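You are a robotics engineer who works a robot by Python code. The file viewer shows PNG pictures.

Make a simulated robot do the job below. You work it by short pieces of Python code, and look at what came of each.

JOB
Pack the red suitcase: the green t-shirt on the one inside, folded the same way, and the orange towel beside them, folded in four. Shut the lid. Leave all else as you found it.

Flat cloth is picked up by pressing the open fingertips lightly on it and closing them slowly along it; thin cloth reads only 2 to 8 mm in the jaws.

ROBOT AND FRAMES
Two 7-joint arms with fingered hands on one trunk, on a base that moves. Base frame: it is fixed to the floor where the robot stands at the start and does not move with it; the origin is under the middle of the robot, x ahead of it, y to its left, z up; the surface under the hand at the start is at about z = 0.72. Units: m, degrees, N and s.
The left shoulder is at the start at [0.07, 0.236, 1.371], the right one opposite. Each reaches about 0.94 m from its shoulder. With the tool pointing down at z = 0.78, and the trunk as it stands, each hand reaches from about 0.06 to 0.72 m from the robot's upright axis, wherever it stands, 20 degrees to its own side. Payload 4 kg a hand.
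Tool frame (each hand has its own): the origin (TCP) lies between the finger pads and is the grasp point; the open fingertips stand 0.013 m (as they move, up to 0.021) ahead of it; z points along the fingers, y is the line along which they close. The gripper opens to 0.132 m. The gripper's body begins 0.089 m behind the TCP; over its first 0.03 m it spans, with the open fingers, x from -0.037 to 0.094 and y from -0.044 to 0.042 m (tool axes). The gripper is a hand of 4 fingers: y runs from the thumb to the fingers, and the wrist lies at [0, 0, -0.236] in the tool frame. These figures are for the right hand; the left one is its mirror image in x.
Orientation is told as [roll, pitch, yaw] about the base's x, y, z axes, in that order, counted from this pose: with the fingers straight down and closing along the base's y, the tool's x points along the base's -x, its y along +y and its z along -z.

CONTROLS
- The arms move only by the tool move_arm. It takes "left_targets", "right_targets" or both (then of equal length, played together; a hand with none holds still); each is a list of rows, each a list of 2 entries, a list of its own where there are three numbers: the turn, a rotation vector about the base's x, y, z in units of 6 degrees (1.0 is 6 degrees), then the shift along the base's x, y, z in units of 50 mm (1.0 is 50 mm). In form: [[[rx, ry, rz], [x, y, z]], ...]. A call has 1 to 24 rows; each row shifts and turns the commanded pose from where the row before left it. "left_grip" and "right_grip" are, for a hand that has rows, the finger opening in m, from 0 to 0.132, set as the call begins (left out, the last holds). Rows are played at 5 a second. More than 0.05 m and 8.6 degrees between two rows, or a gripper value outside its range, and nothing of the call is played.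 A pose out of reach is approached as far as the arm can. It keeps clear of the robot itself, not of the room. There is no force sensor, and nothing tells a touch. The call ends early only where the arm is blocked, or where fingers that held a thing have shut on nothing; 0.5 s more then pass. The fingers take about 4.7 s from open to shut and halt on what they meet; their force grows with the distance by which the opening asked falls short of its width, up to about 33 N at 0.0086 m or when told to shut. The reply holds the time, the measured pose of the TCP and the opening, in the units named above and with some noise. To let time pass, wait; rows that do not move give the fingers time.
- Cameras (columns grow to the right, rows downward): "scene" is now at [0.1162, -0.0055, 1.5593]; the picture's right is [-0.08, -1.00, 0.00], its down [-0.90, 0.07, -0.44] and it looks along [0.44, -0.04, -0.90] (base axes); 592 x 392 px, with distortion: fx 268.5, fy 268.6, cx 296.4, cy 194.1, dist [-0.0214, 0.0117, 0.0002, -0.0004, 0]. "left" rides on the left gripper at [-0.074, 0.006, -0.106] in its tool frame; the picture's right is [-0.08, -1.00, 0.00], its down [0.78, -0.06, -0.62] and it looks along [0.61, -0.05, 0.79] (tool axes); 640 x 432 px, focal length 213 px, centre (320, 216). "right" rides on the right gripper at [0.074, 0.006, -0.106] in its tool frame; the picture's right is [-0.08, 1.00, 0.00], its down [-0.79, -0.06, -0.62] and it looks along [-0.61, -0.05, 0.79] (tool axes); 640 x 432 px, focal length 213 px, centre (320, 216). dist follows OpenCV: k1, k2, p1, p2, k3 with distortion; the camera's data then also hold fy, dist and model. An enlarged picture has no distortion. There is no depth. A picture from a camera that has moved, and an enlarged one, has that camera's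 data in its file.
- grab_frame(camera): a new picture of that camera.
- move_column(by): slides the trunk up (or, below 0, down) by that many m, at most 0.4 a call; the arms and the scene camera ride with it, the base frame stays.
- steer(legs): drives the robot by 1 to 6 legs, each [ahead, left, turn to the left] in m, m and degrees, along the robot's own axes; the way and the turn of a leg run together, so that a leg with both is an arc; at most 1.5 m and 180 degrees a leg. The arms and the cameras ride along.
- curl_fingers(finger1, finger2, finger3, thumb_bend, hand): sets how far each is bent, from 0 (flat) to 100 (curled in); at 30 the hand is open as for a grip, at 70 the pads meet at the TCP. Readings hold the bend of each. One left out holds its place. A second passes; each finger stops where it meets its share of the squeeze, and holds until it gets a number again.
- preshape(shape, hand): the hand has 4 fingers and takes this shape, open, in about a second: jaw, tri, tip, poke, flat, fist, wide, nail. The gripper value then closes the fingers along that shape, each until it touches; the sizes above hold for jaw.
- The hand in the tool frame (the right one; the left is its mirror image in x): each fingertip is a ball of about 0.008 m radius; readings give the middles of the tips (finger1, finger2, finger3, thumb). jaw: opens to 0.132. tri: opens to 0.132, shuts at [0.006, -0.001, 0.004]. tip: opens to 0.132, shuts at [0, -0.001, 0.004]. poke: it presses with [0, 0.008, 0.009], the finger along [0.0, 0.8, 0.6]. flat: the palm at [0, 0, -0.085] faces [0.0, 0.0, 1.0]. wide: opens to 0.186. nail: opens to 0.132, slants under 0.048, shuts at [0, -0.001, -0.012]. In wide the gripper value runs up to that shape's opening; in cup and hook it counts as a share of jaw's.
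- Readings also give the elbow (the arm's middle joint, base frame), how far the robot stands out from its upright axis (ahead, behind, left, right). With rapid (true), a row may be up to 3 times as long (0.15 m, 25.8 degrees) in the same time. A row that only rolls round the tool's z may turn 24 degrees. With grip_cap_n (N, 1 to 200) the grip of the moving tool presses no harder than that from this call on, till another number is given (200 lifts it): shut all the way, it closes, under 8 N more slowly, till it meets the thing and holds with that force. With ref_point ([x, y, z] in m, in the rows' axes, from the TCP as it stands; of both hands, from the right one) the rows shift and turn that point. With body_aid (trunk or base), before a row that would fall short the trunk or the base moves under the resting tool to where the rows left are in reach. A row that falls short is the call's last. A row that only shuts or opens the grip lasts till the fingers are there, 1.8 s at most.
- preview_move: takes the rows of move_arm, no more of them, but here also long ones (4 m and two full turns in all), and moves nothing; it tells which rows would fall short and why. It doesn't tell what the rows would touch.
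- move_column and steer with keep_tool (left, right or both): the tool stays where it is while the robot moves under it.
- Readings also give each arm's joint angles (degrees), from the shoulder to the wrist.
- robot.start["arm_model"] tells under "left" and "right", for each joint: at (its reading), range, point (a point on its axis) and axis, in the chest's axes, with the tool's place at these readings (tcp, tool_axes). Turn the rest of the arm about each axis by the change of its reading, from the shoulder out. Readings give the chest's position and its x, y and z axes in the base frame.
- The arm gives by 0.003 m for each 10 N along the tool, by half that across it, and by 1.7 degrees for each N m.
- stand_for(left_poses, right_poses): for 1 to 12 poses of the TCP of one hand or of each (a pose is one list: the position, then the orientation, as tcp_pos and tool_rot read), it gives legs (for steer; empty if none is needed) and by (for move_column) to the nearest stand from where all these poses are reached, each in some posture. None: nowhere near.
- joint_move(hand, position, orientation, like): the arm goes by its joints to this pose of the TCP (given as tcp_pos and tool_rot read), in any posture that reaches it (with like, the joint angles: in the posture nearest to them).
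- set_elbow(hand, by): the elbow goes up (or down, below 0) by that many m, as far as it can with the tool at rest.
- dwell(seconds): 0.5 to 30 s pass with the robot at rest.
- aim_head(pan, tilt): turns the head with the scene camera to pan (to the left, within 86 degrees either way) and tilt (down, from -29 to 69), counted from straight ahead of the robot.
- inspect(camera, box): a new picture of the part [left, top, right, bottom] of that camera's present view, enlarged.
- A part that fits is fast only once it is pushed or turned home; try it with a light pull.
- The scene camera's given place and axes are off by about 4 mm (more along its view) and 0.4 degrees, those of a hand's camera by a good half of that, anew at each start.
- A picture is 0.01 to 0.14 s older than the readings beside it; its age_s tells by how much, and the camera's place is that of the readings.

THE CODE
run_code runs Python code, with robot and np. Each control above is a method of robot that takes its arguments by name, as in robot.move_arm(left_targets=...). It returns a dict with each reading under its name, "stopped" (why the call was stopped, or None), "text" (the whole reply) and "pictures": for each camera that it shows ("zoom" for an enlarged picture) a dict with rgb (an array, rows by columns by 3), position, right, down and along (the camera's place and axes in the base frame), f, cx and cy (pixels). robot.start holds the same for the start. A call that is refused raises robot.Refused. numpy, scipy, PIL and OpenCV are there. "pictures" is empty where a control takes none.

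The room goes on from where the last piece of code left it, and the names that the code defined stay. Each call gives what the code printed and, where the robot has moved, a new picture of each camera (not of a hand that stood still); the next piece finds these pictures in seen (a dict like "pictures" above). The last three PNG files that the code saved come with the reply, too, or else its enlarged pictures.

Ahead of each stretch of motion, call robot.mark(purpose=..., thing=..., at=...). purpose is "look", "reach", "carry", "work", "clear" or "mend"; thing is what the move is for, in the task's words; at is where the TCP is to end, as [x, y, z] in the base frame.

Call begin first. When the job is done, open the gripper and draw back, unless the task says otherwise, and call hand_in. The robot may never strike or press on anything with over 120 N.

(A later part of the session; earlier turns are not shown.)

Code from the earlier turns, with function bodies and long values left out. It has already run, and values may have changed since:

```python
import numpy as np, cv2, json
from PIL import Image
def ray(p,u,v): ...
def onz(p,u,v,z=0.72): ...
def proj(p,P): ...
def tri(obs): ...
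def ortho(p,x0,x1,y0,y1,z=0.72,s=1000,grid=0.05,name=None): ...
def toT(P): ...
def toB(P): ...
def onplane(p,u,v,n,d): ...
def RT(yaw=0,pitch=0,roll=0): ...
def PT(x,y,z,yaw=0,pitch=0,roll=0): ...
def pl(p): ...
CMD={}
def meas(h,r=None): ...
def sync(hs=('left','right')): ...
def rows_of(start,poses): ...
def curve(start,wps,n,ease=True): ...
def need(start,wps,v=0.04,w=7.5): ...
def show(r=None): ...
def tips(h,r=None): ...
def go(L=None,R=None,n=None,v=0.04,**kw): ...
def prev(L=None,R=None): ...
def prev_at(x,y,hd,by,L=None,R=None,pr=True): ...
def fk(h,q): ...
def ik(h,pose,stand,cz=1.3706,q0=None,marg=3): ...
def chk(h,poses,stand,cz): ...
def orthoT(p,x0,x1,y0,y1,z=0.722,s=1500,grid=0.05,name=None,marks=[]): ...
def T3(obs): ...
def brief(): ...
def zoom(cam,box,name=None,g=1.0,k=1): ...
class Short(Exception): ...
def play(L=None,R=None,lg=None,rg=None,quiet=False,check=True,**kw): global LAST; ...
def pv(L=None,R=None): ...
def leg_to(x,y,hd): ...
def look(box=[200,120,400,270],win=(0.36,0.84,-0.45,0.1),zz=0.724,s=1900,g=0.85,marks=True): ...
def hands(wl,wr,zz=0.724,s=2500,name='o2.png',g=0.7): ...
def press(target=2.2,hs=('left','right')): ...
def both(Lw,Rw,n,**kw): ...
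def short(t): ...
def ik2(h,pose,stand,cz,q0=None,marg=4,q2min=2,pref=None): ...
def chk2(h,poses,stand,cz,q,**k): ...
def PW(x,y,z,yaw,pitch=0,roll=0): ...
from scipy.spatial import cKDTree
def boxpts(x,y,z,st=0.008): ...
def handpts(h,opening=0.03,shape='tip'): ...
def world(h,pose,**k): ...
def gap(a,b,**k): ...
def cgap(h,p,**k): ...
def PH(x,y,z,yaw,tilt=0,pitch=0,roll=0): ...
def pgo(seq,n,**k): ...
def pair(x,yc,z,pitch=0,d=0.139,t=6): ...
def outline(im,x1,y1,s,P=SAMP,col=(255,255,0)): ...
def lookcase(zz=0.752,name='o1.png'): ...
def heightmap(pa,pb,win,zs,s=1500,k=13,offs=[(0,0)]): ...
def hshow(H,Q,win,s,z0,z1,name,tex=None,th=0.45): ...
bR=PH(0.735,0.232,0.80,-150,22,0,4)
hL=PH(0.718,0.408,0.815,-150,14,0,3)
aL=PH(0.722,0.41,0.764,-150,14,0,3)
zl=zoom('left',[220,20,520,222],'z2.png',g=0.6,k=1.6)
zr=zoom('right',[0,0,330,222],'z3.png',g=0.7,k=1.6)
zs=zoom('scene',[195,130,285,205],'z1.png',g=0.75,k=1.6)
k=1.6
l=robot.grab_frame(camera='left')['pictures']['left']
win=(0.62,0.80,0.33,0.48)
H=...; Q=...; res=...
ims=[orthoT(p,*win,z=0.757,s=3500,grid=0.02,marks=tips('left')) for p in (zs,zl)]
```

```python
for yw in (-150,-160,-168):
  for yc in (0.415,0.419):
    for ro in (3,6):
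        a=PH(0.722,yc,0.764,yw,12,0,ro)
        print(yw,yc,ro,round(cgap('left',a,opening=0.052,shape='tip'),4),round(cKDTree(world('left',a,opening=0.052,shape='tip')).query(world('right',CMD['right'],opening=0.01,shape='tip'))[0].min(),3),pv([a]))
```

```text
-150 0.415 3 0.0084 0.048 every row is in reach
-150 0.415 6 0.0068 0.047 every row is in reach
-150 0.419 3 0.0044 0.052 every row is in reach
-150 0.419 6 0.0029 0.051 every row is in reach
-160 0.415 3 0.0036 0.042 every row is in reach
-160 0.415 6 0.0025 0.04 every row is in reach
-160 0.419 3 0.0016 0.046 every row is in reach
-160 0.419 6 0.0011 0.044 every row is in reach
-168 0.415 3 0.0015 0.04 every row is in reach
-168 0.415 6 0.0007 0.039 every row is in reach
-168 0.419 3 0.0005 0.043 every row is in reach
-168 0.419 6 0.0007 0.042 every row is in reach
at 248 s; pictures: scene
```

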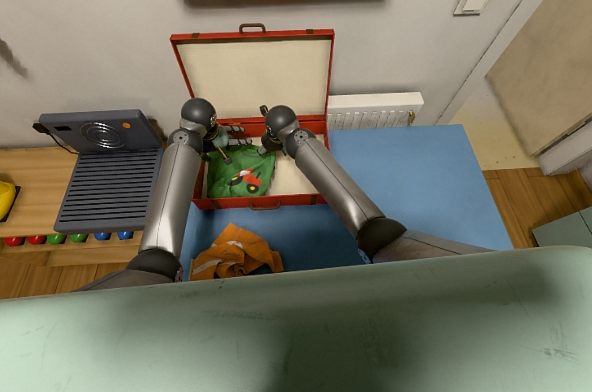

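```python
aL=PH(0.721,0.4195,0.7655,-150,22,0,4)
print(cgap('left',aL,opening=0.046,shape='tip'))
go([PH(0.72,0.416,0.79,-150,19,0,4),aL],None,n=6,lg=0.046); brief()
hands((0.72,0.41),None,zz=0.757,s=3000)
print(tips('left').round(3))
```

```text
0.007742198016779399
t 249.6 stopped None base [0.0702, 0.2087, 9.7] chest z 1.3251
  left T [0.721  0.4199 0.7656] rpy [   3.9   21.9 -149.8] err mm [-0.1  0.4  0.1] w 0.0461 bend [1.0, 56.0, 2.0, 56.0] q [17.0, 10.6, -20.5, 79.6, -7.0, -74.1, -35.5]
  right T [0.7353 0.2316 0.8009] rpy [   4.2   22.1 -150.1] err mm [ 0.3 -0.3  0.9] w 0.0086 bend [26.0, 75.0, 27.0, 62.0] q [23.5, -6.2, -28.0, 71.4, -3.9, -72.8, 95.6]
249.6  | l cmd z 0.7655 dz 0.1 tipz [-10.9   4.2 -10.7   4. ] tipy [102.   30.5 101.1 -31.8] w 0.0461 | r cmd z 0.8000 dz 0.9 tipz [4.8 2.  3.4 3. ] tipy [ 78.4  -3.6  77.3 -20.6] w 0.0086
[[0.747 0.318 0.773]
 [0.736 0.393 0.763]
 [0.785 0.341 0.791]
 [0.707 0.448 0.76 ]]
at 250 s; pictures: scene, left, o2.png
```

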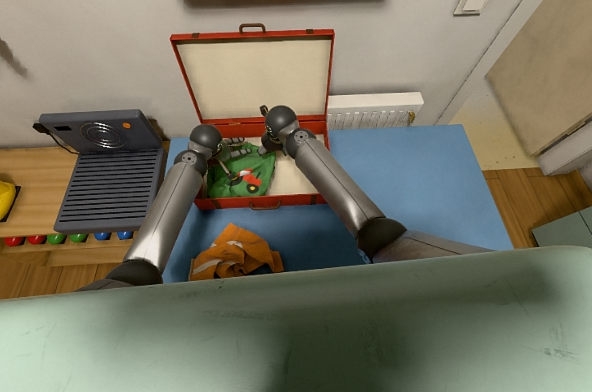

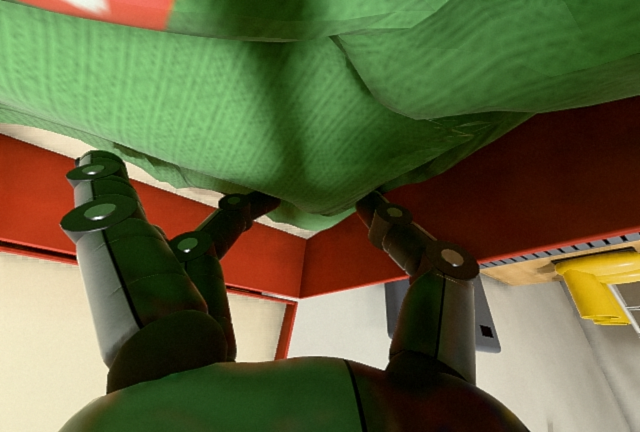

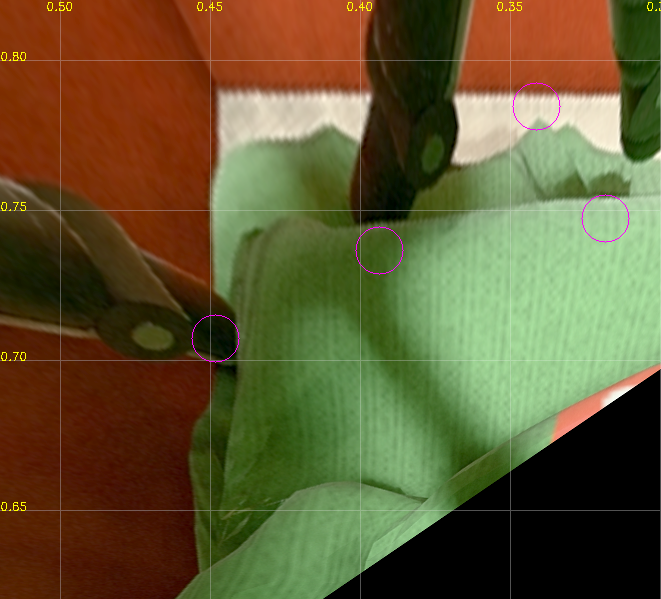

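```python
press(2.6,hs=('left',)); print(tips('left').round(4))
zl=zoom('left',[220,130,440,278],'z2.png',g=0.55,k=1.4)
```

```text
250.6  | l cmd z 0.7625 dz 2.0 tipz [-10.9   4.2 -10.7   3.4] tipy [102.   30.5 101.1 -32.5] w 0.0461 | r cmd z 0.8000 dz 0.6 tipz [4.8 2.  3.4 3. ] tipy [ 78.4  -3.6  77.3 -20.6] w 0.0086
[[0.7471 0.3185 0.7721]
 [0.7363 0.3936 0.7622]
 [0.7845 0.3412 0.7894]
 [0.7072 0.4494 0.7597]]
at 251 s; pictures: scene, z2.png
```

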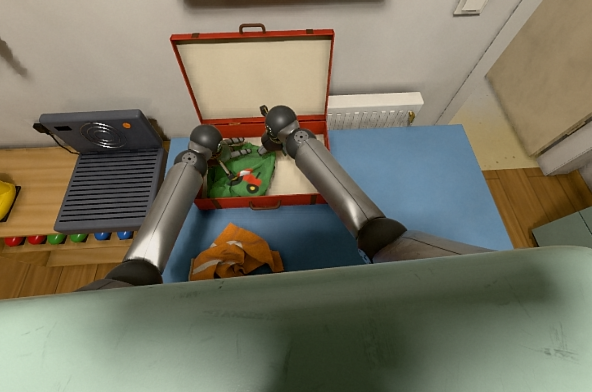

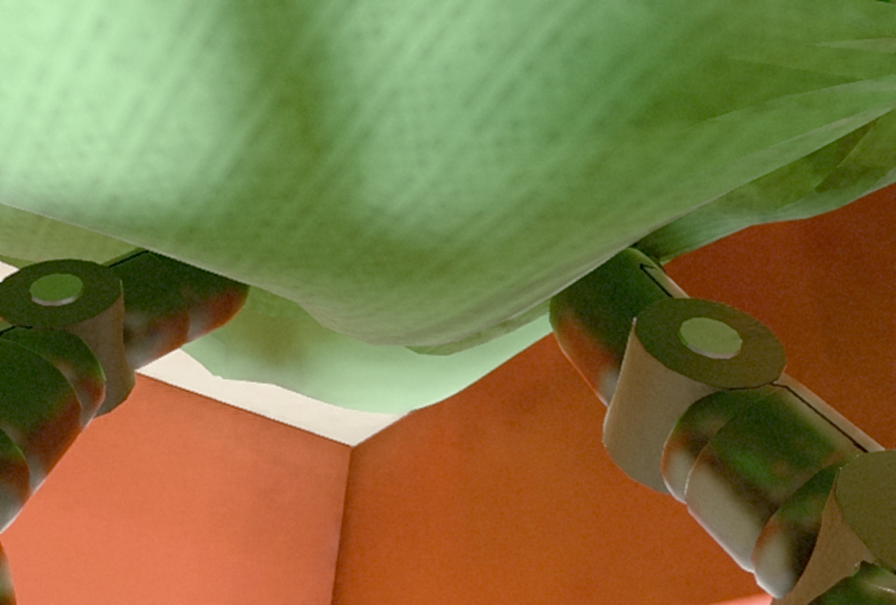

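```python
a2=PH(0.721,0.4195,0.7612,-150,22,0,2)
play([a2]*9,None,lg=0.0,grip_cap_n=14); brief()
zl=zoom('left',[220,130,440,278],'z2.png',g=0.55,k=1.4)
```

```text
t 252.9 stopped None base [0.0702, 0.2087, 9.7] chest z 1.3252
  left T [0.7229 0.4179 0.7645] rpy [   2.4   22.5 -150. ] err mm [ 2.1 -1.3  3.3] w 0.0092 bend [1.0, 66.0, 2.0, 66.0] q [18.2, 11.2, -23.3, 78.4, -5.3, -74.5, -34.7]
  right T [0.7354 0.2313 0.8006] rpy [   4.2   22.1 -150.1] err mm [ 0.5 -0.6  0.6] w 0.0086 bend [26.0, 75.0, 27.0, 62.0] q [23.6, -6.2, -28.0, 71.2, -3.9, -72.7, 95.6]
252.9  | l cmd z 0.7612 dz 3.3 tipz [-10.9   6.2 -10.7   2.6] tipy [102.   12.9 101.1 -15. ] w 0.0092 | r cmd z 0.8000 dz 0.6 tipz [4.8 2.  3.4 3. ] tipy [ 78.4  -3.6  77.3 -20.6] w 0.0086
at 253 s; pictures: scene, left, z2.png
```

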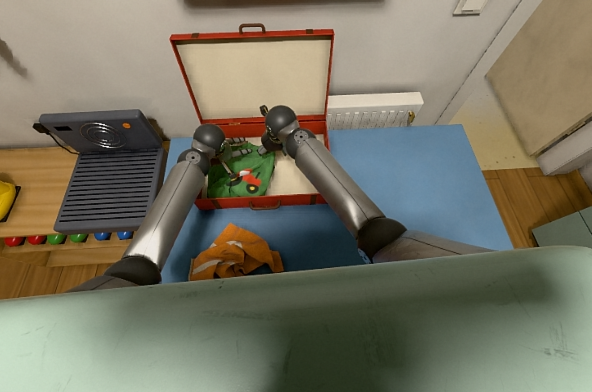

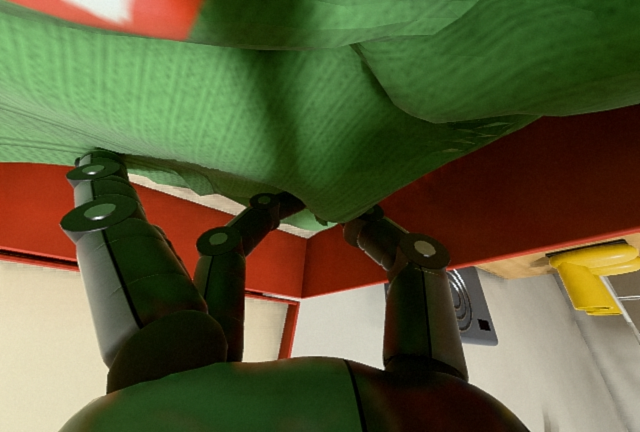

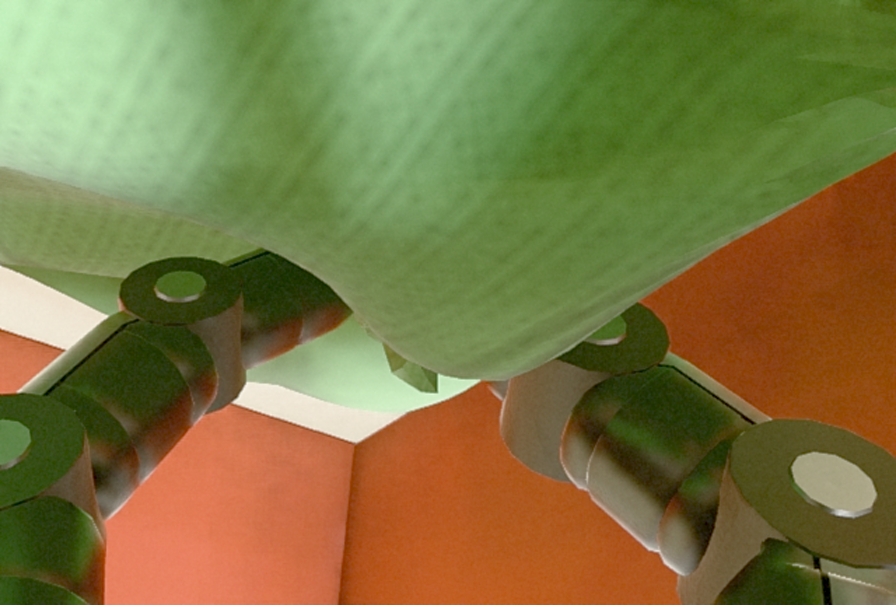

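```python
LAST=robot.dwell(seconds=0.6); show(); brief()
zl=zoom('left',[220,130,440,278],'z2.png',g=0.55,k=1.4)
zs=zoom('scene',[195,130,285,205],'z1.png',g=0.75,k=1.6)
```

```text
t 253.7 stopped None base [0.0702, 0.2088, 9.7] chest z 1.3252
  left T [0.722  0.42   0.7638] rpy [   2.2   22.4 -150. ] err mm [0.9 0.6 2.6] w 0.0047 bend [1.0, 65.0, 2.0, 70.0] q [18.2, 11.3, -23.3, 78.4, -5.2, -74.6, -34.7]
  right T [0.7352 0.2317 0.8006] rpy [   4.2   22.1 -150.1] err mm [ 0.2 -0.2  0.6] w 0.0086 bend [26.0, 75.0, 27.0, 62.0] q [23.6, -6.2, -27.9, 71.2, -3.9, -72.7, 95.6]
253.7  | l cmd z 0.7612 dz 2.6 tipz [-10.9   5.6 -10.7   3.5] tipy [102.   16.1 101.1  -7.5] w 0.0047 | r cmd z 0.8000 dz 0.6 tipz [4.8 2.  3.4 3. ] tipy [ 78.4  -3.6  77.3 -20.6] w 0.0086
at 254 s; pictures: scene, left, z2.png, z1.png
```

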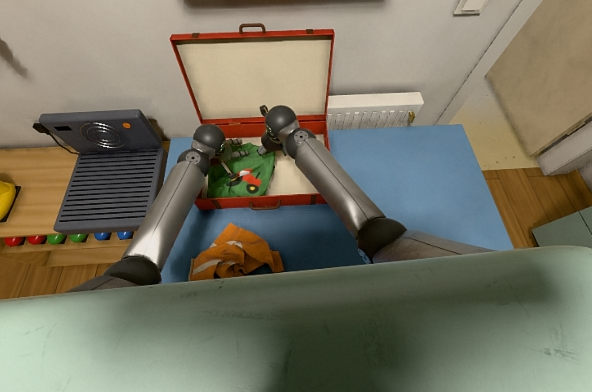

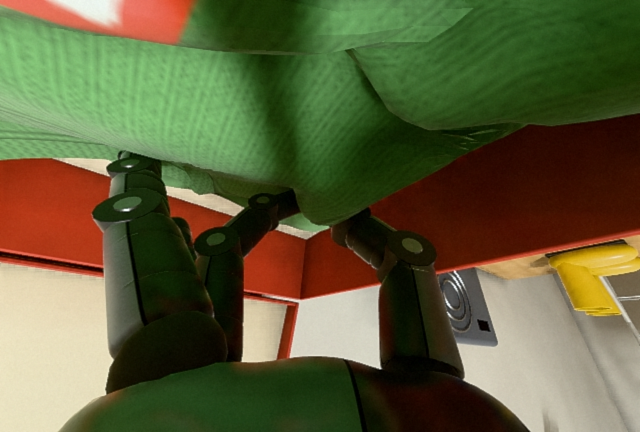

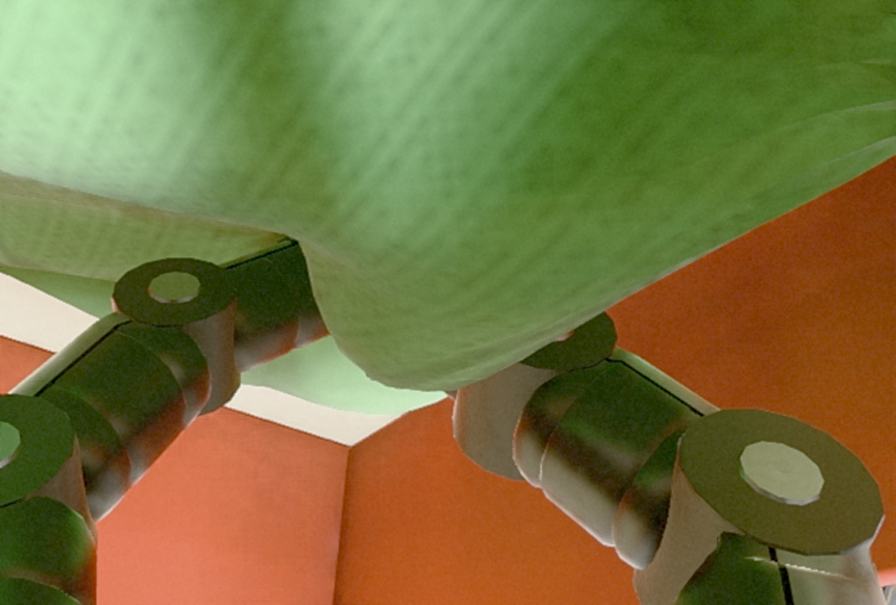

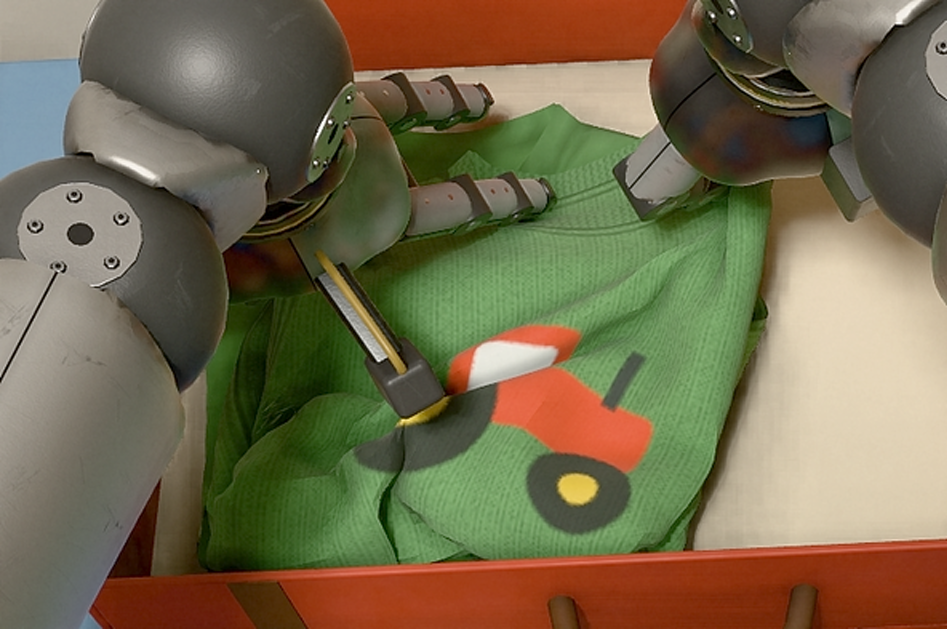

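```python
L1=PH(0.724,0.424,0.79,-150,20,0,2); L2=PH(0.73,0.452,0.815,-150,16,0,2)
R1=PH(0.736,0.236,0.805,-150,22,0,4); R2=PH(0.738,0.275,0.82,-150,22,0,4)
for a,b in ((L1,R1),(L2,R2)): print(cgap('left',a,opening=0.006,shape='tip'),gap(a,b,opening=0.008,shape='tip'))
both([L1,L2],[R1,R2],7)
zs=zoom('scene',[190,125,290,205],'z1.png',g=0.75,k=1.6)
```

```text
0.021892770807698775 0.04815039194580929
0.015709467900270377 0.04126237045192755
t 256.4 stopped None base [0.0702, 0.2087, 9.7] chest z 1.3249
  left T [0.7302 0.4526 0.8141] rpy [   1.8   15.9 -150.2] err mm [ 0.1  0.7 -0.9] w 0.005 bend [27.0, 67.0, 15.0, 71.0] q [20.7, 6.2, -7.7, 80.6, -14.0, -85.9, -41.8]
  right T [0.739  0.2753 0.8208] rpy [   4.2   22.  -150.1] err mm [0.9 0.5 0.8] w 0.0086 bend [26.0, 75.0, 27.0, 62.0] q [27.2, -9.7, -31.8, 67.9, -0.7, -74.2, 96.9]
at 257 s; pictures: scene, right, left, z1.png
```

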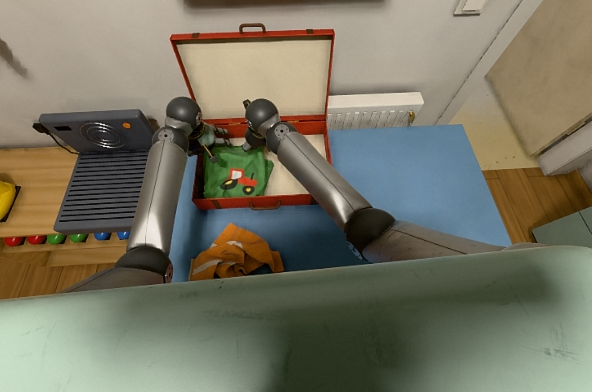

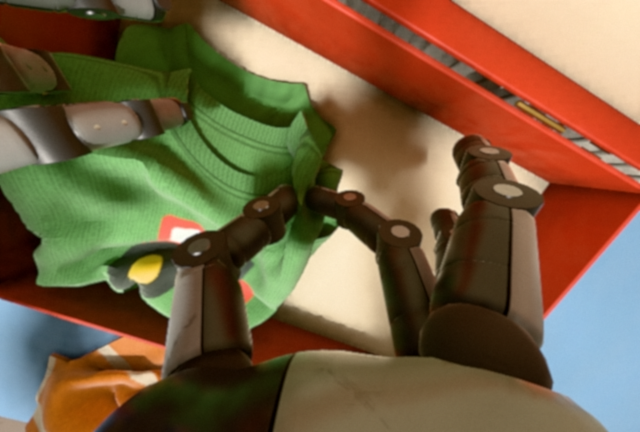

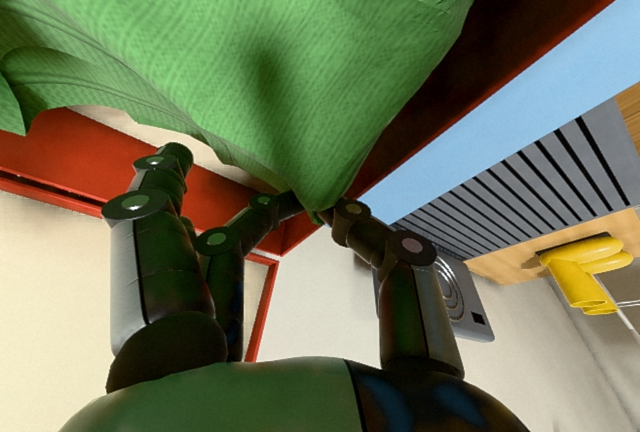

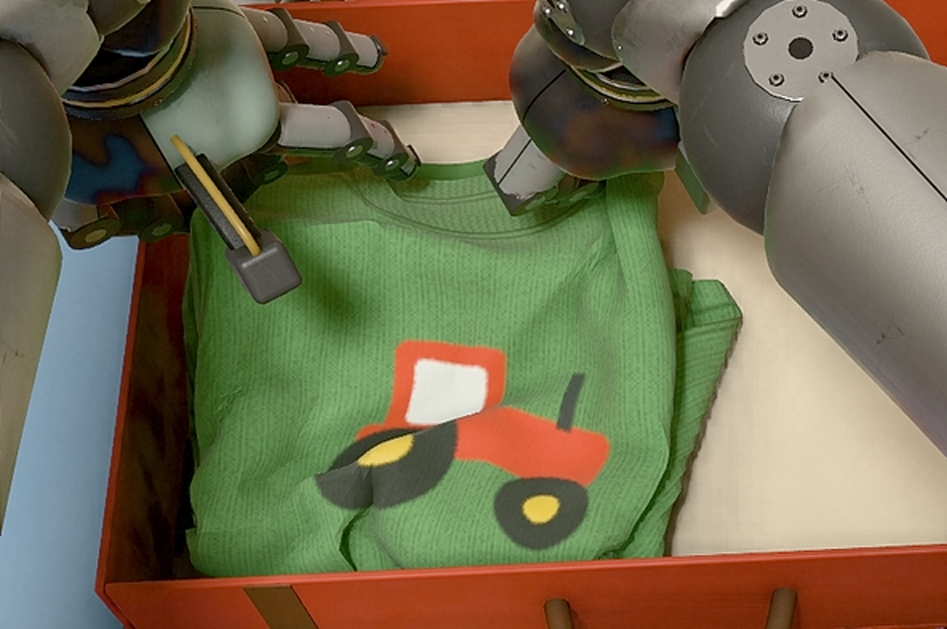

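```python
zr=zoom('right',[0,0,330,222],'z3.png',g=0.7,k=1.6)
zl=zoom('left',[200,60,460,235],'z2.png',g=0.6,k=1.4)
zc=lookcase()
```

```text
at 257 s; pictures: z3.png, z2.png, o1.png
```

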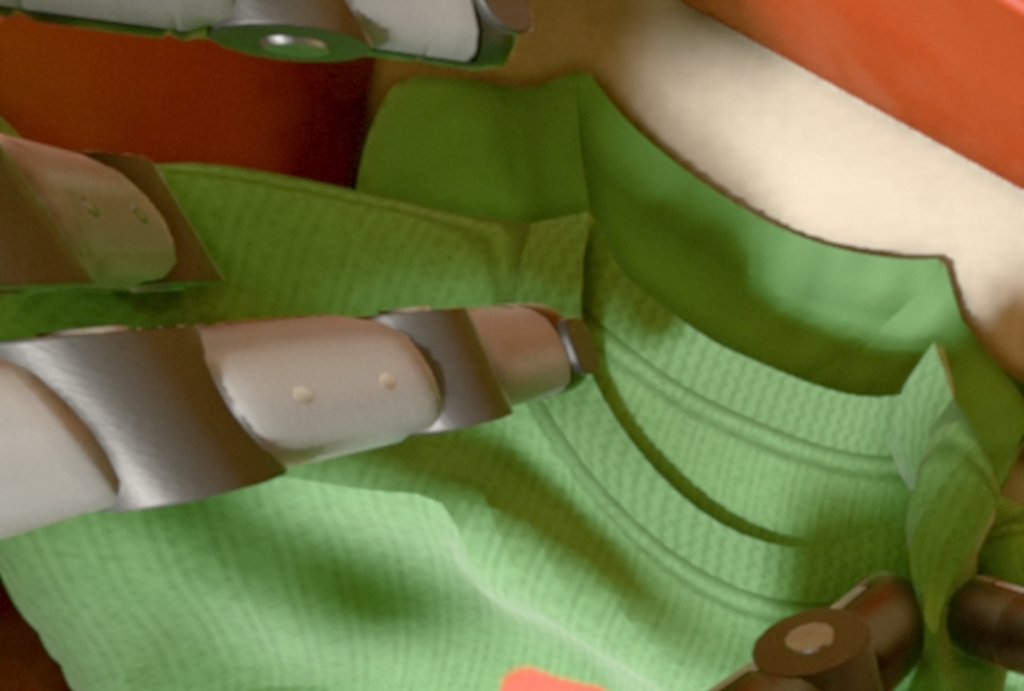

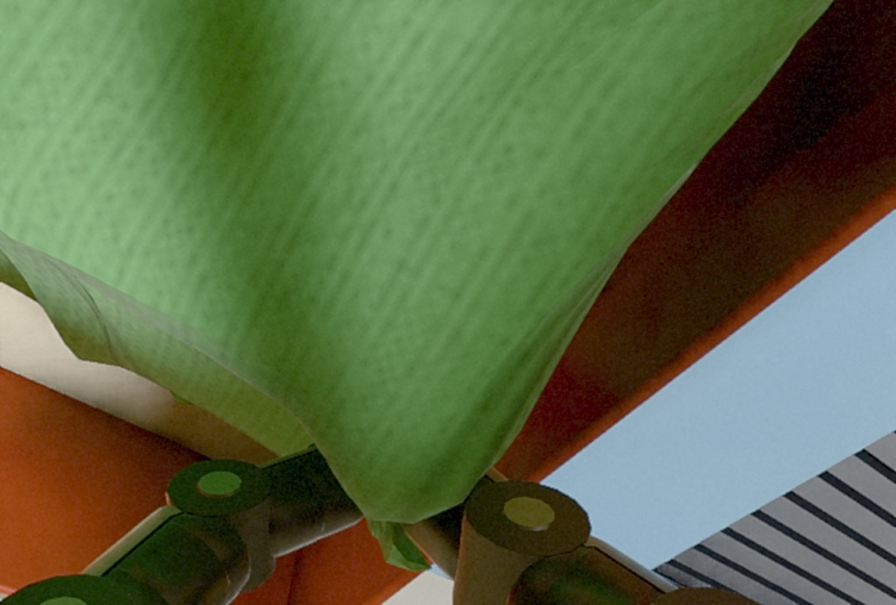

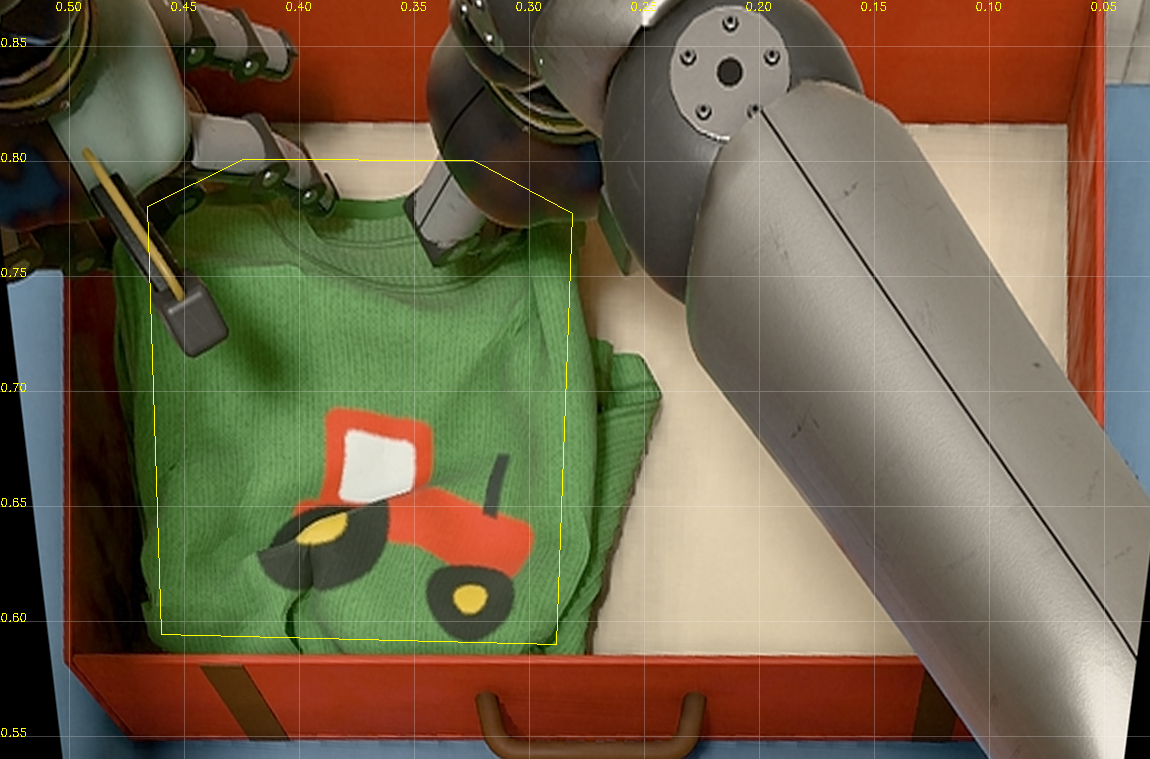

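```python
L1=PH(0.70,0.452,0.865,-150,14,0,2); L2=PH(0.655,0.45,0.905,-150,10,0,2)
R1=PH(0.705,0.28,0.868,-150,20,0,3); R2=PH(0.66,0.282,0.905,-150,16,0,2)
print(pv([L1,L2],[R1,R2]))
both([L1,L2],[R1,R2],8)
zr=zoom('right',[0,0,400,270],'z3.png',g=0.65,k=1.6)
```

```text
right hand would fall short: row 2 (row 2: the arm would meet the robot's body; short by 0.019 m and 1.0 degrees; another posture of the arm reaches t
Traceback (most recent call last):
  File "code116", line 4, in <module>
    both([L1,L2],[R1,R2],8)
    ~~~~^^^^^^^^^^^^^^^^^^^
  File "code45", line 8, in both
    return play(cv(CMD['left'],Lw) if Lw else None,cv(CMD['right'],Rw) if Rw else None,**kw)
  File "code22", line 13, in play
    if 'every row is in reach' not in t: raise Short(' | '.join(l for l in t.split('\n') if 'fingertips' not in l))
                                         ^^^^^^^^^^^^^^^^^^^^^^^^^^^^^^^^^^^^^^^^^^^^^^^^^^^^^^^^^^^^^^^^^^^^^^^^^^
Short: right hand would fall short: row 7, 8 (row 7: the arm would meet the robot's body; short by 0.014 m and 1.0 degrees; another posture of the arm reaches the last pose; with body_aid the robot looks for a place from which the rows are in reach)
at 257 s; pictures: scene
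```

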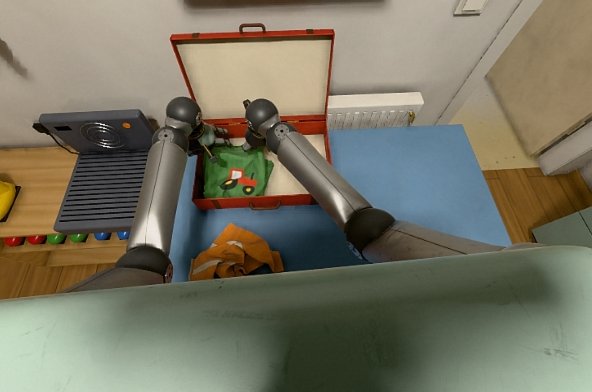

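```python
for (x,yr,z,yw,tl) in [(0.675,0.275,0.90,-150,16),(0.675,0.275,0.90,-143,12),(0.665,0.27,0.90,-150,10),(0.68,0.275,0.92,-150,14),(0.665,0.27,0.90,-160,16),(0.665,0.27,0.90,-135,10)]:
    R2=PH(x,yr,z,yw,tl,0,2); L2=PH(x-0.005,yr+0.17,z,-150,10,0,2)
    print(x,yr,z,yw,tl,pv([L1,L2],[R1,R2]))
```

```text
0.675 0.275 0.9 -150 16 right hand would fall short: row 2 (row 2: the arm would meet the robot's body; short by 0.01 m and 1.0 degrees; another posture of the arm reaches th
0.675 0.275 0.9 -143 12 right hand would fall short: row 2 (row 2: the arm would meet the robot's body; short by 0.022 m and 5.0 degrees; another posture of the arm reaches t
0.665 0.27 0.9 -150 10 right hand would fall short: row 2 (row 2: the arm would meet the robot's body; short by 0.026 m and 5.0 degrees; another posture of the arm reaches t
0.68 0.275 0.92 -150 14 right hand would fall short: row 2 (row 2: the arm would meet the robot's body; short by 0.028 m and 3.0 degrees; another posture of the arm reaches t
0.665 0.27 0.9 -160 16 every row is in reach
0.665 0.27 0.9 -135 10 right hand would fall short: row 2 (row 2: the arm would meet the robot's body; short by 0.026 m and 9.0 degrees; another posture of the arm reaches t
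at 257 s; pictures: scene
```

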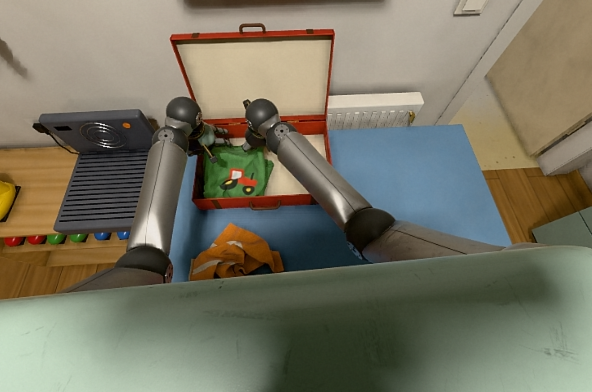

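```python
R1=PH(0.708,0.274,0.868,-156,20,0,3); R2=PH(0.665,0.272,0.90,-160,16,0,2)
L1=PH(0.702,0.448,0.865,-153,14,0,2); L2=PH(0.66,0.443,0.90,-156,10,0,2)
print(gap(L2,R2,opening=0.008,shape='tip'))
both([L1,L2],[R1,R2],8)
zr=zoom('right',[0,0,400,270],'z3.png',g=0.65,k=1.6)
```

```text
0.025011381457604964
t 259.0 stopped None base [0.0702, 0.2087, 9.7] chest z 1.3249
  left T [0.661  0.444  0.8994] rpy [   1.7   10.2 -156. ] err mm [ 0.8  1.1 -0.6] w 0.005 bend [27.0, 67.0, 15.0, 71.0] q [15.6, -3.2, 4.5, 101.7, -19.9, -107.6, -53.2]
  right T [0.6651 0.2717 0.8998] rpy [   2.1   15.9 -160. ] err mm [ 0.2 -0.3 -0.2] w 0.0086 bend [26.0, 75.0, 27.0, 62.0] q [24.0, -8.1, -37.7, 88.1, 7.0, -97.6, 103.8]
at 259 s; pictures: scene, right, left, z3.png
```

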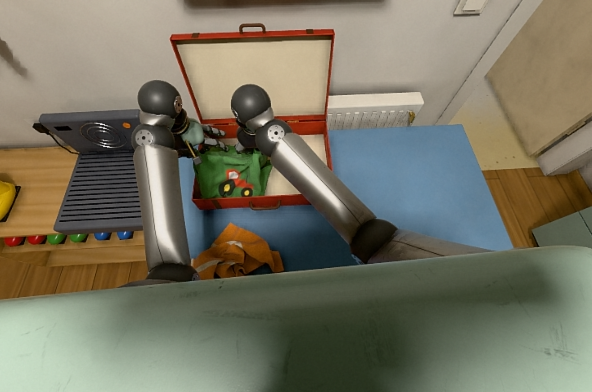

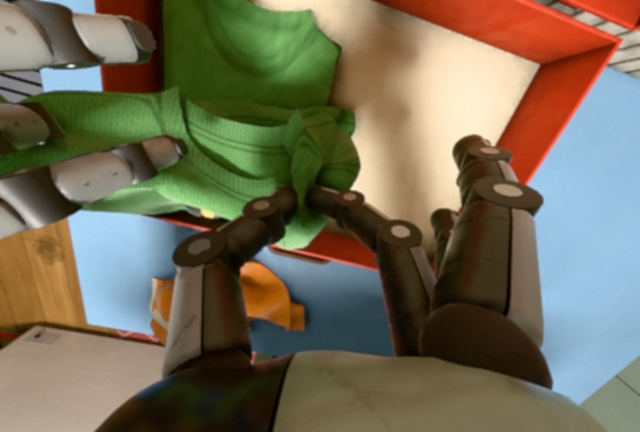

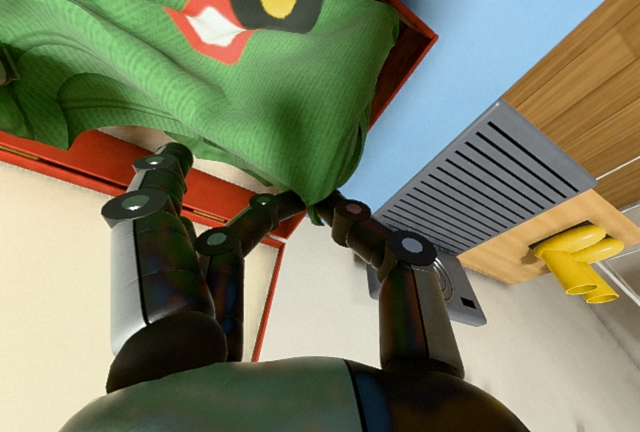

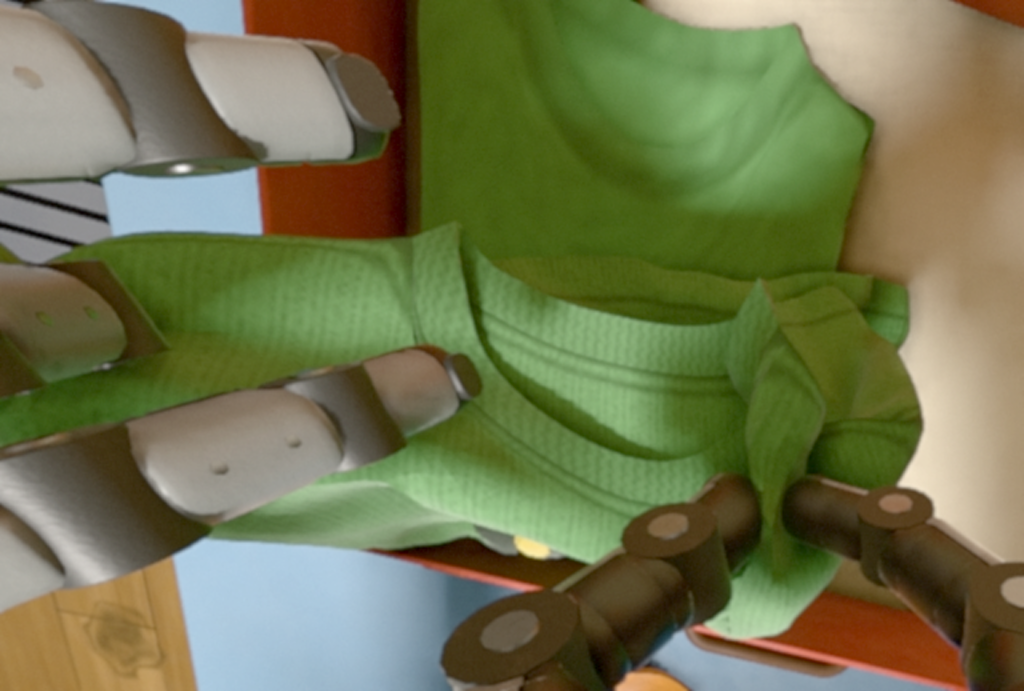

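```python
pts=np.array([toB(p) for p in [(0.742,0.445,0.752),(0.73,0.40,0.752),(0.725,0.35,0.752),(0.72,0.30,0.752),(0.72,0.25,0.735),(0.777,0.283,0.748),(0.80,0.325,0.748)]])
print((proj(zr,pts)*1.6).round())
r=robot.grab_frame(camera='right')['pictures']['right']
im=orthoT(r,0.58,0.84,0.2,0.5,z=0.752,s=3000,grid=0.02)
Image.fromarray((255*(im/255)**0.7).astype(np.uint8)).save('o1.png')
zs=zoom('scene',[185,125,290,210],'z1.png',g=0.7,k=1.6)
```

```text
[[448. 124.]
 [559. 193.]
 [676. 242.]
 [786. 288.]
 [887. 321.]
 [858. 155.]
 [773.  54.]]
at 259 s; pictures: o1.png, z1.png
```

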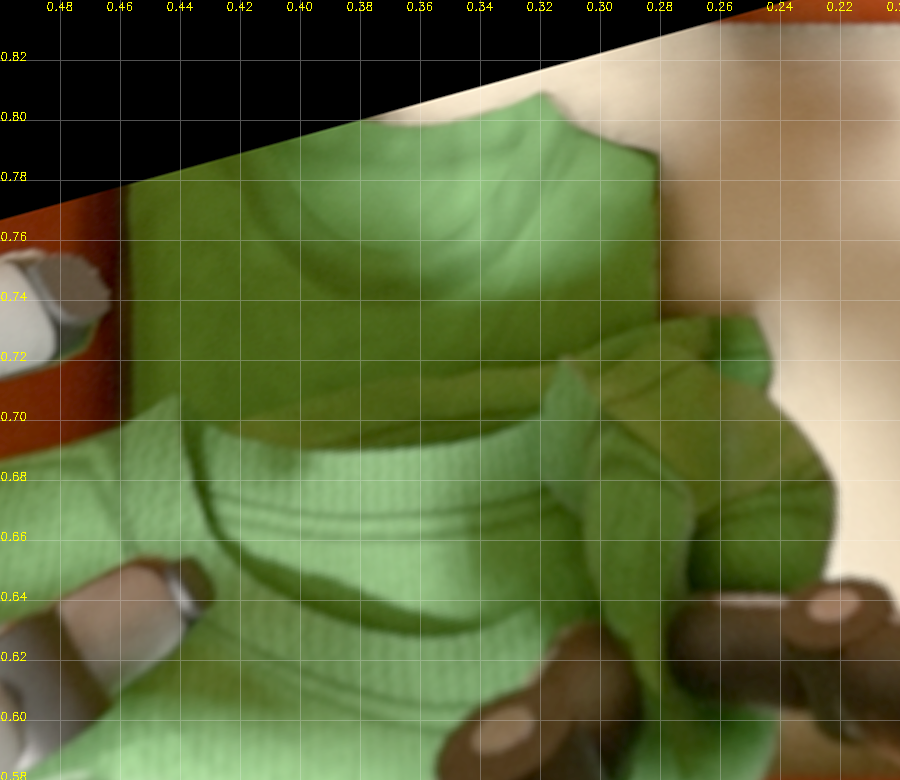

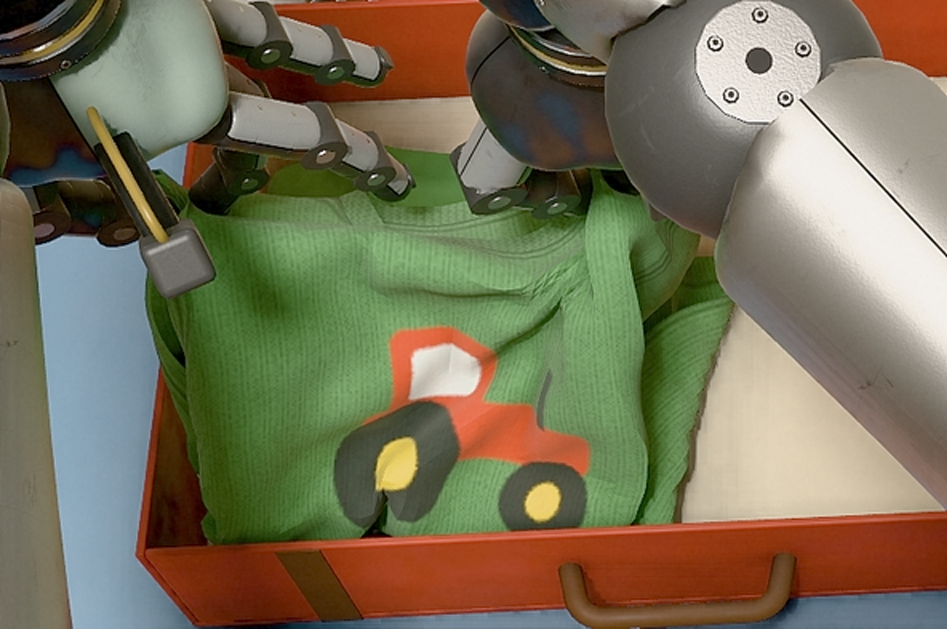

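```python
def pr2(x,yc,z,pitch,d=0.17,yw=-160,t=3): return PH(x,yc+d/2,z,yw,-t,pitch),PH(x,yc-d/2,z,yw,t,pitch)
seq=[pr2(0.69,0.345,0.98,-40),pr2(0.72,0.33,1.10,-70),pr2(0.74,0.30,1.24,-85)]
print([round(gap(*s,opening=0.008,shape='tip'),3) for s in seq])
print(pv([s[0] for s in seq],[s[1] for s in seq]))
seq2=seq+[pr2(0.75,0.2,1.24,-85)]
print(pv([s[0] for s in seq2],[s[1] for s in seq2]))
print(toB([0.06,-0.05,0]),LAST['robot x, y, heading'])
```

```text
[np.float64(0.022), np.float64(0.022), np.float64(0.022)]
every row is in reach
every row is in reach
[ 0.0664 -0.041   0.    ] [0.0702, 0.2087, 9.7]
at 259 s; pictures: scene
```

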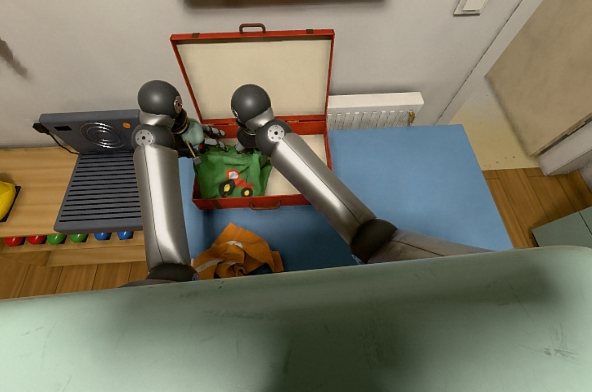

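```python
robot.mark(purpose='mend',thing='green t-shirt',at=[float(v) for v in seq[-1][1][0]])
pgo(seq,20)
s=robot.grab_frame(camera='scene')['pictures']['scene']
zs=zoom('scene',[150,30,370,230],'z1.png',g=0.75,k=1.6)
```

```text
t 264.0 stopped None base [0.0702, 0.2087, 9.7] chest z 1.3251
  left T [0.7411 0.3861 1.2399] rpy [  68.5   68.4 -111.2] err mm [ 0.9  1.3 -0.1] w 0.0052 bend [27.0, 66.0, 15.0, 72.0] q [22.8, 24.3, -29.7, 131.2, 29.8, -65.1, -62.8]
  right T [0.7408 0.2146 1.2402] rpy [ 82.9  69.8 -95.7] err mm [ 0.9 -0.3  0.2] w 0.0074 bend [26.0, 74.0, 27.0, 62.0] q [99.4, 21.0, -115.4, 118.1, 22.6, -95.4, 161.1]
at 265 s; pictures: scene, right, left, z1.png
```

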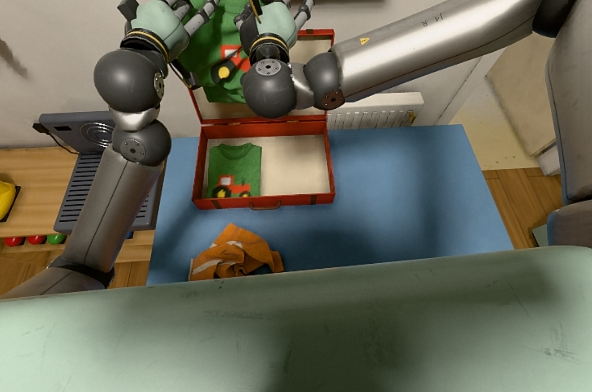

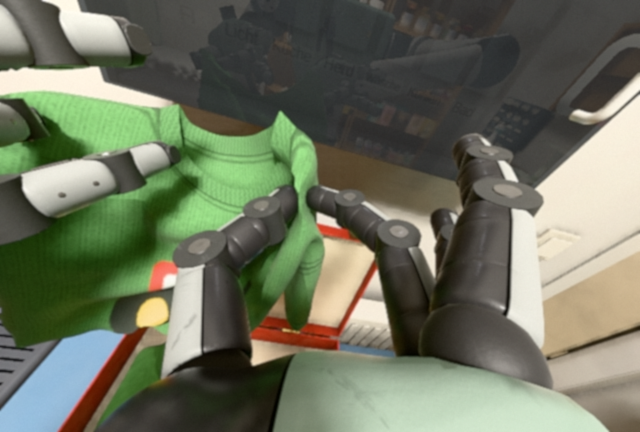

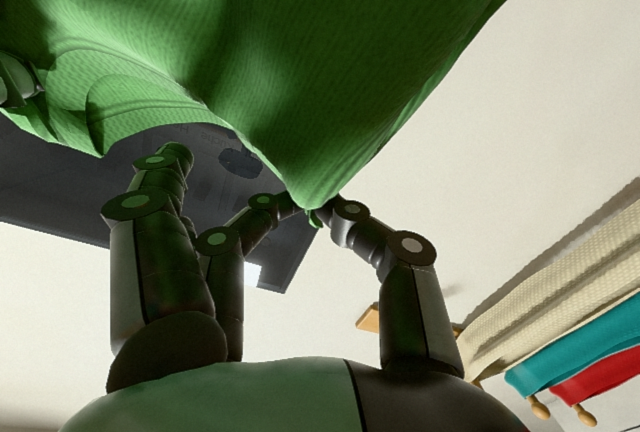

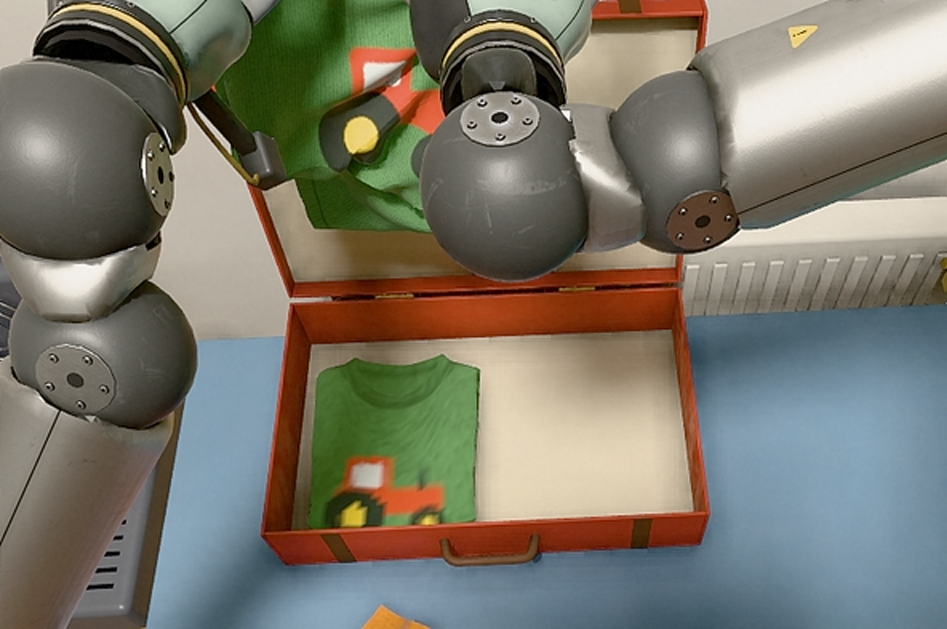

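```python
nrm=toB([1,0,0])
for uv in [(313/1.6,228/1.6),(430/1.6,230/1.6),(295/1.6,180/1.6)]:
    print(toT(onplane(zs,uv[0],uv[1],nrm,0.75)).round(3))
bx=toB([0.04,-0.05,0])
for pe in (-45,-55):
  lay=[pr2(0.66,-0.13,1.12,-85),pr2(0.62,-0.135,1.01,-80),pr2(0.54,-0.14,0.92,-72),pr2(0.45,-0.14,0.82,-62),pr2(0.385,-0.14,0.755,pe)]
  for by in (0,-0.05,0.05):
    # start pose as it will stand after the drive
    prev_at(bx[0],bx[1],8.1,by,[s[0] for s in lay],[s[1] for s in lay])
for s_ in lay[-2:]: print(world('left',s_[0],opening=0.02,shape='tip')[:,2].min(),world('right',s_[1],opening=0.02,shape='tip')[:,2].min())
```

```text
[0.75  0.395 0.99 ]
[0.75  0.299 0.982]
[0.75  0.394 1.04 ]
(np.float64(0.047), np.float64(-0.044), 8.1, 0) right hand would fall short: row 1, 2, 3, 4, 5 (row 1: joint 3, 7 at its end (1 is at the shoulder); short by 0.114 m and 2.0 degrees; another posture of the arm reaches 
(np.float64(0.047), np.float64(-0.044), 8.1, -0.05) right hand would fall short: row 1, 2, 3, 4, 5 (row 1: joint 3, 7 at its end (1 is at the shoulder); short by 0.081 m and 1.0 degrees; another posture of the arm reaches 
(np.float64(0.047), np.float64(-0.044), 8.1, 0.05) right hand would fall short: row 1, 2, 3, 4, 5 (row 1: joint 3, 7 at its end (1 is at the shoulder); short by 0.145 m and 2.0 degrees; another posture of the arm reaches 
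(np.float64(0.047), np.float64(-0.044), 8.1, 0) right hand would fall short: row 1, 2, 3, 4, 5 (row 1: joint 3, 7 at its end (1 is at the shoulder); short by 0.114 m and 2.0 degrees; another posture of the arm reaches 
(np.float64(0.047), np.float64(-0.044), 8.1, -0.05) right hand would fall short: row 1, 2, 3, 4, 5 (row 1: joint 3, 7 at its end (1 is at the shoulder); short by 0.081 m and 1.0 degrees; another posture of the arm reaches 
(np.float64(0.047), np.float64(-0.044), 8.1, 0.05) right hand would fall short: row 1, 2, 3, 4, 5 (row 1: joint 3, 7 at its end (1 is at the shoulder); short by 0.145 m and 2.0 degrees; another posture of the arm reaches 
0.7863912833598563 0.8026965678965673
0.7367660797611513 0.7394293706014394
at 265 s; pictures: scene
```

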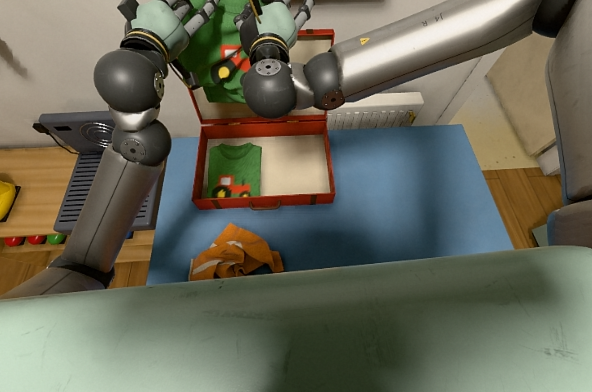

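```python
print(LAST['right_elbow'] if 'right_elbow' in LAST else [k for k in LAST.keys()])
for mid in ([pr2(0.74,0.22,1.17,-75),pr2(0.72,0.11,1.13,-70)],[pr2(0.76,0.25,1.17,-75),pr2(0.76,0.11,1.13,-70)],[pr2(0.76,0.27,1.14,-70),pr2(0.75,0.11,1.12,-62)]):
    print(pv([s[0] for s in mid],[s[1] for s in mid]))
    for pe in (-45,):
        dy=0.197+0.05; dx=0.099-0.04
        lay=[pr2(0.62+dx,-0.135+dy,1.01,-62),pr2(0.54+dx,-0.14+dy,0.92,-60),pr2(0.45+dx,-0.14+dy,0.82,-55),pr2(0.385+dx,-0.14+dy,0.755,pe)]
        print('   ',pv([s[0] for s in mid+lay],[s[1] for s in mid+lay]))
```

```text
[0.5229, -0.053, 1.366]
every row is in reach
    every row is in reach
every row is in reach
    every row is in reach
every row is in reach
    every row is in reach
at 265 s; pictures: scene
```

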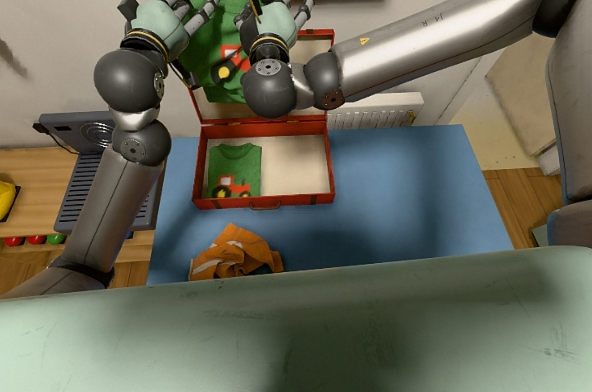

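```python
robot.mark(purpose='mend',thing='green t-shirt',at=[float(v) for v in toB([0.385,-0.225,0.755])])
mid=[pr2(0.74,0.22,1.17,-75),pr2(0.72,0.11,1.13,-70)]
pgo(mid,11,quiet=True)
LAST=robot.steer(legs=[leg_to(bx[0],bx[1],8.1)]); sync(); show()
s=robot.grab_frame(camera='scene')['pictures']['scene']
Image.fromarray(cv2.resize(s['rgb'],None,fx=2,fy=2,interpolation=cv2.INTER_CUBIC)).save('s.png')
```

```text
t 271.7 stopped None base [0.0455, -0.0478, 8.4] chest z 1.3246
  left T [ 0.6631 -0.0712  1.1299] rpy [  39.7   59.7 -138.9] err mm [0. 0. 0.] w 0.0052 bend [27.0, 66.0, 15.0, 72.0] q [67.4, 23.6, -89.7, 116.6, 23.7, -90.4, -4.6]
  right T [ 0.6592 -0.2422  1.1309] rpy [  47.4   64.2 -129.9] err mm [0. 0. 0.] w 0.0074 bend [26.0, 75.0, 27.0, 62.0] q [87.4, 56.2, -117.5, 131.8, 31.0, -72.9, 145.8]
at 272 s; pictures: scene, right, left, s.png
```

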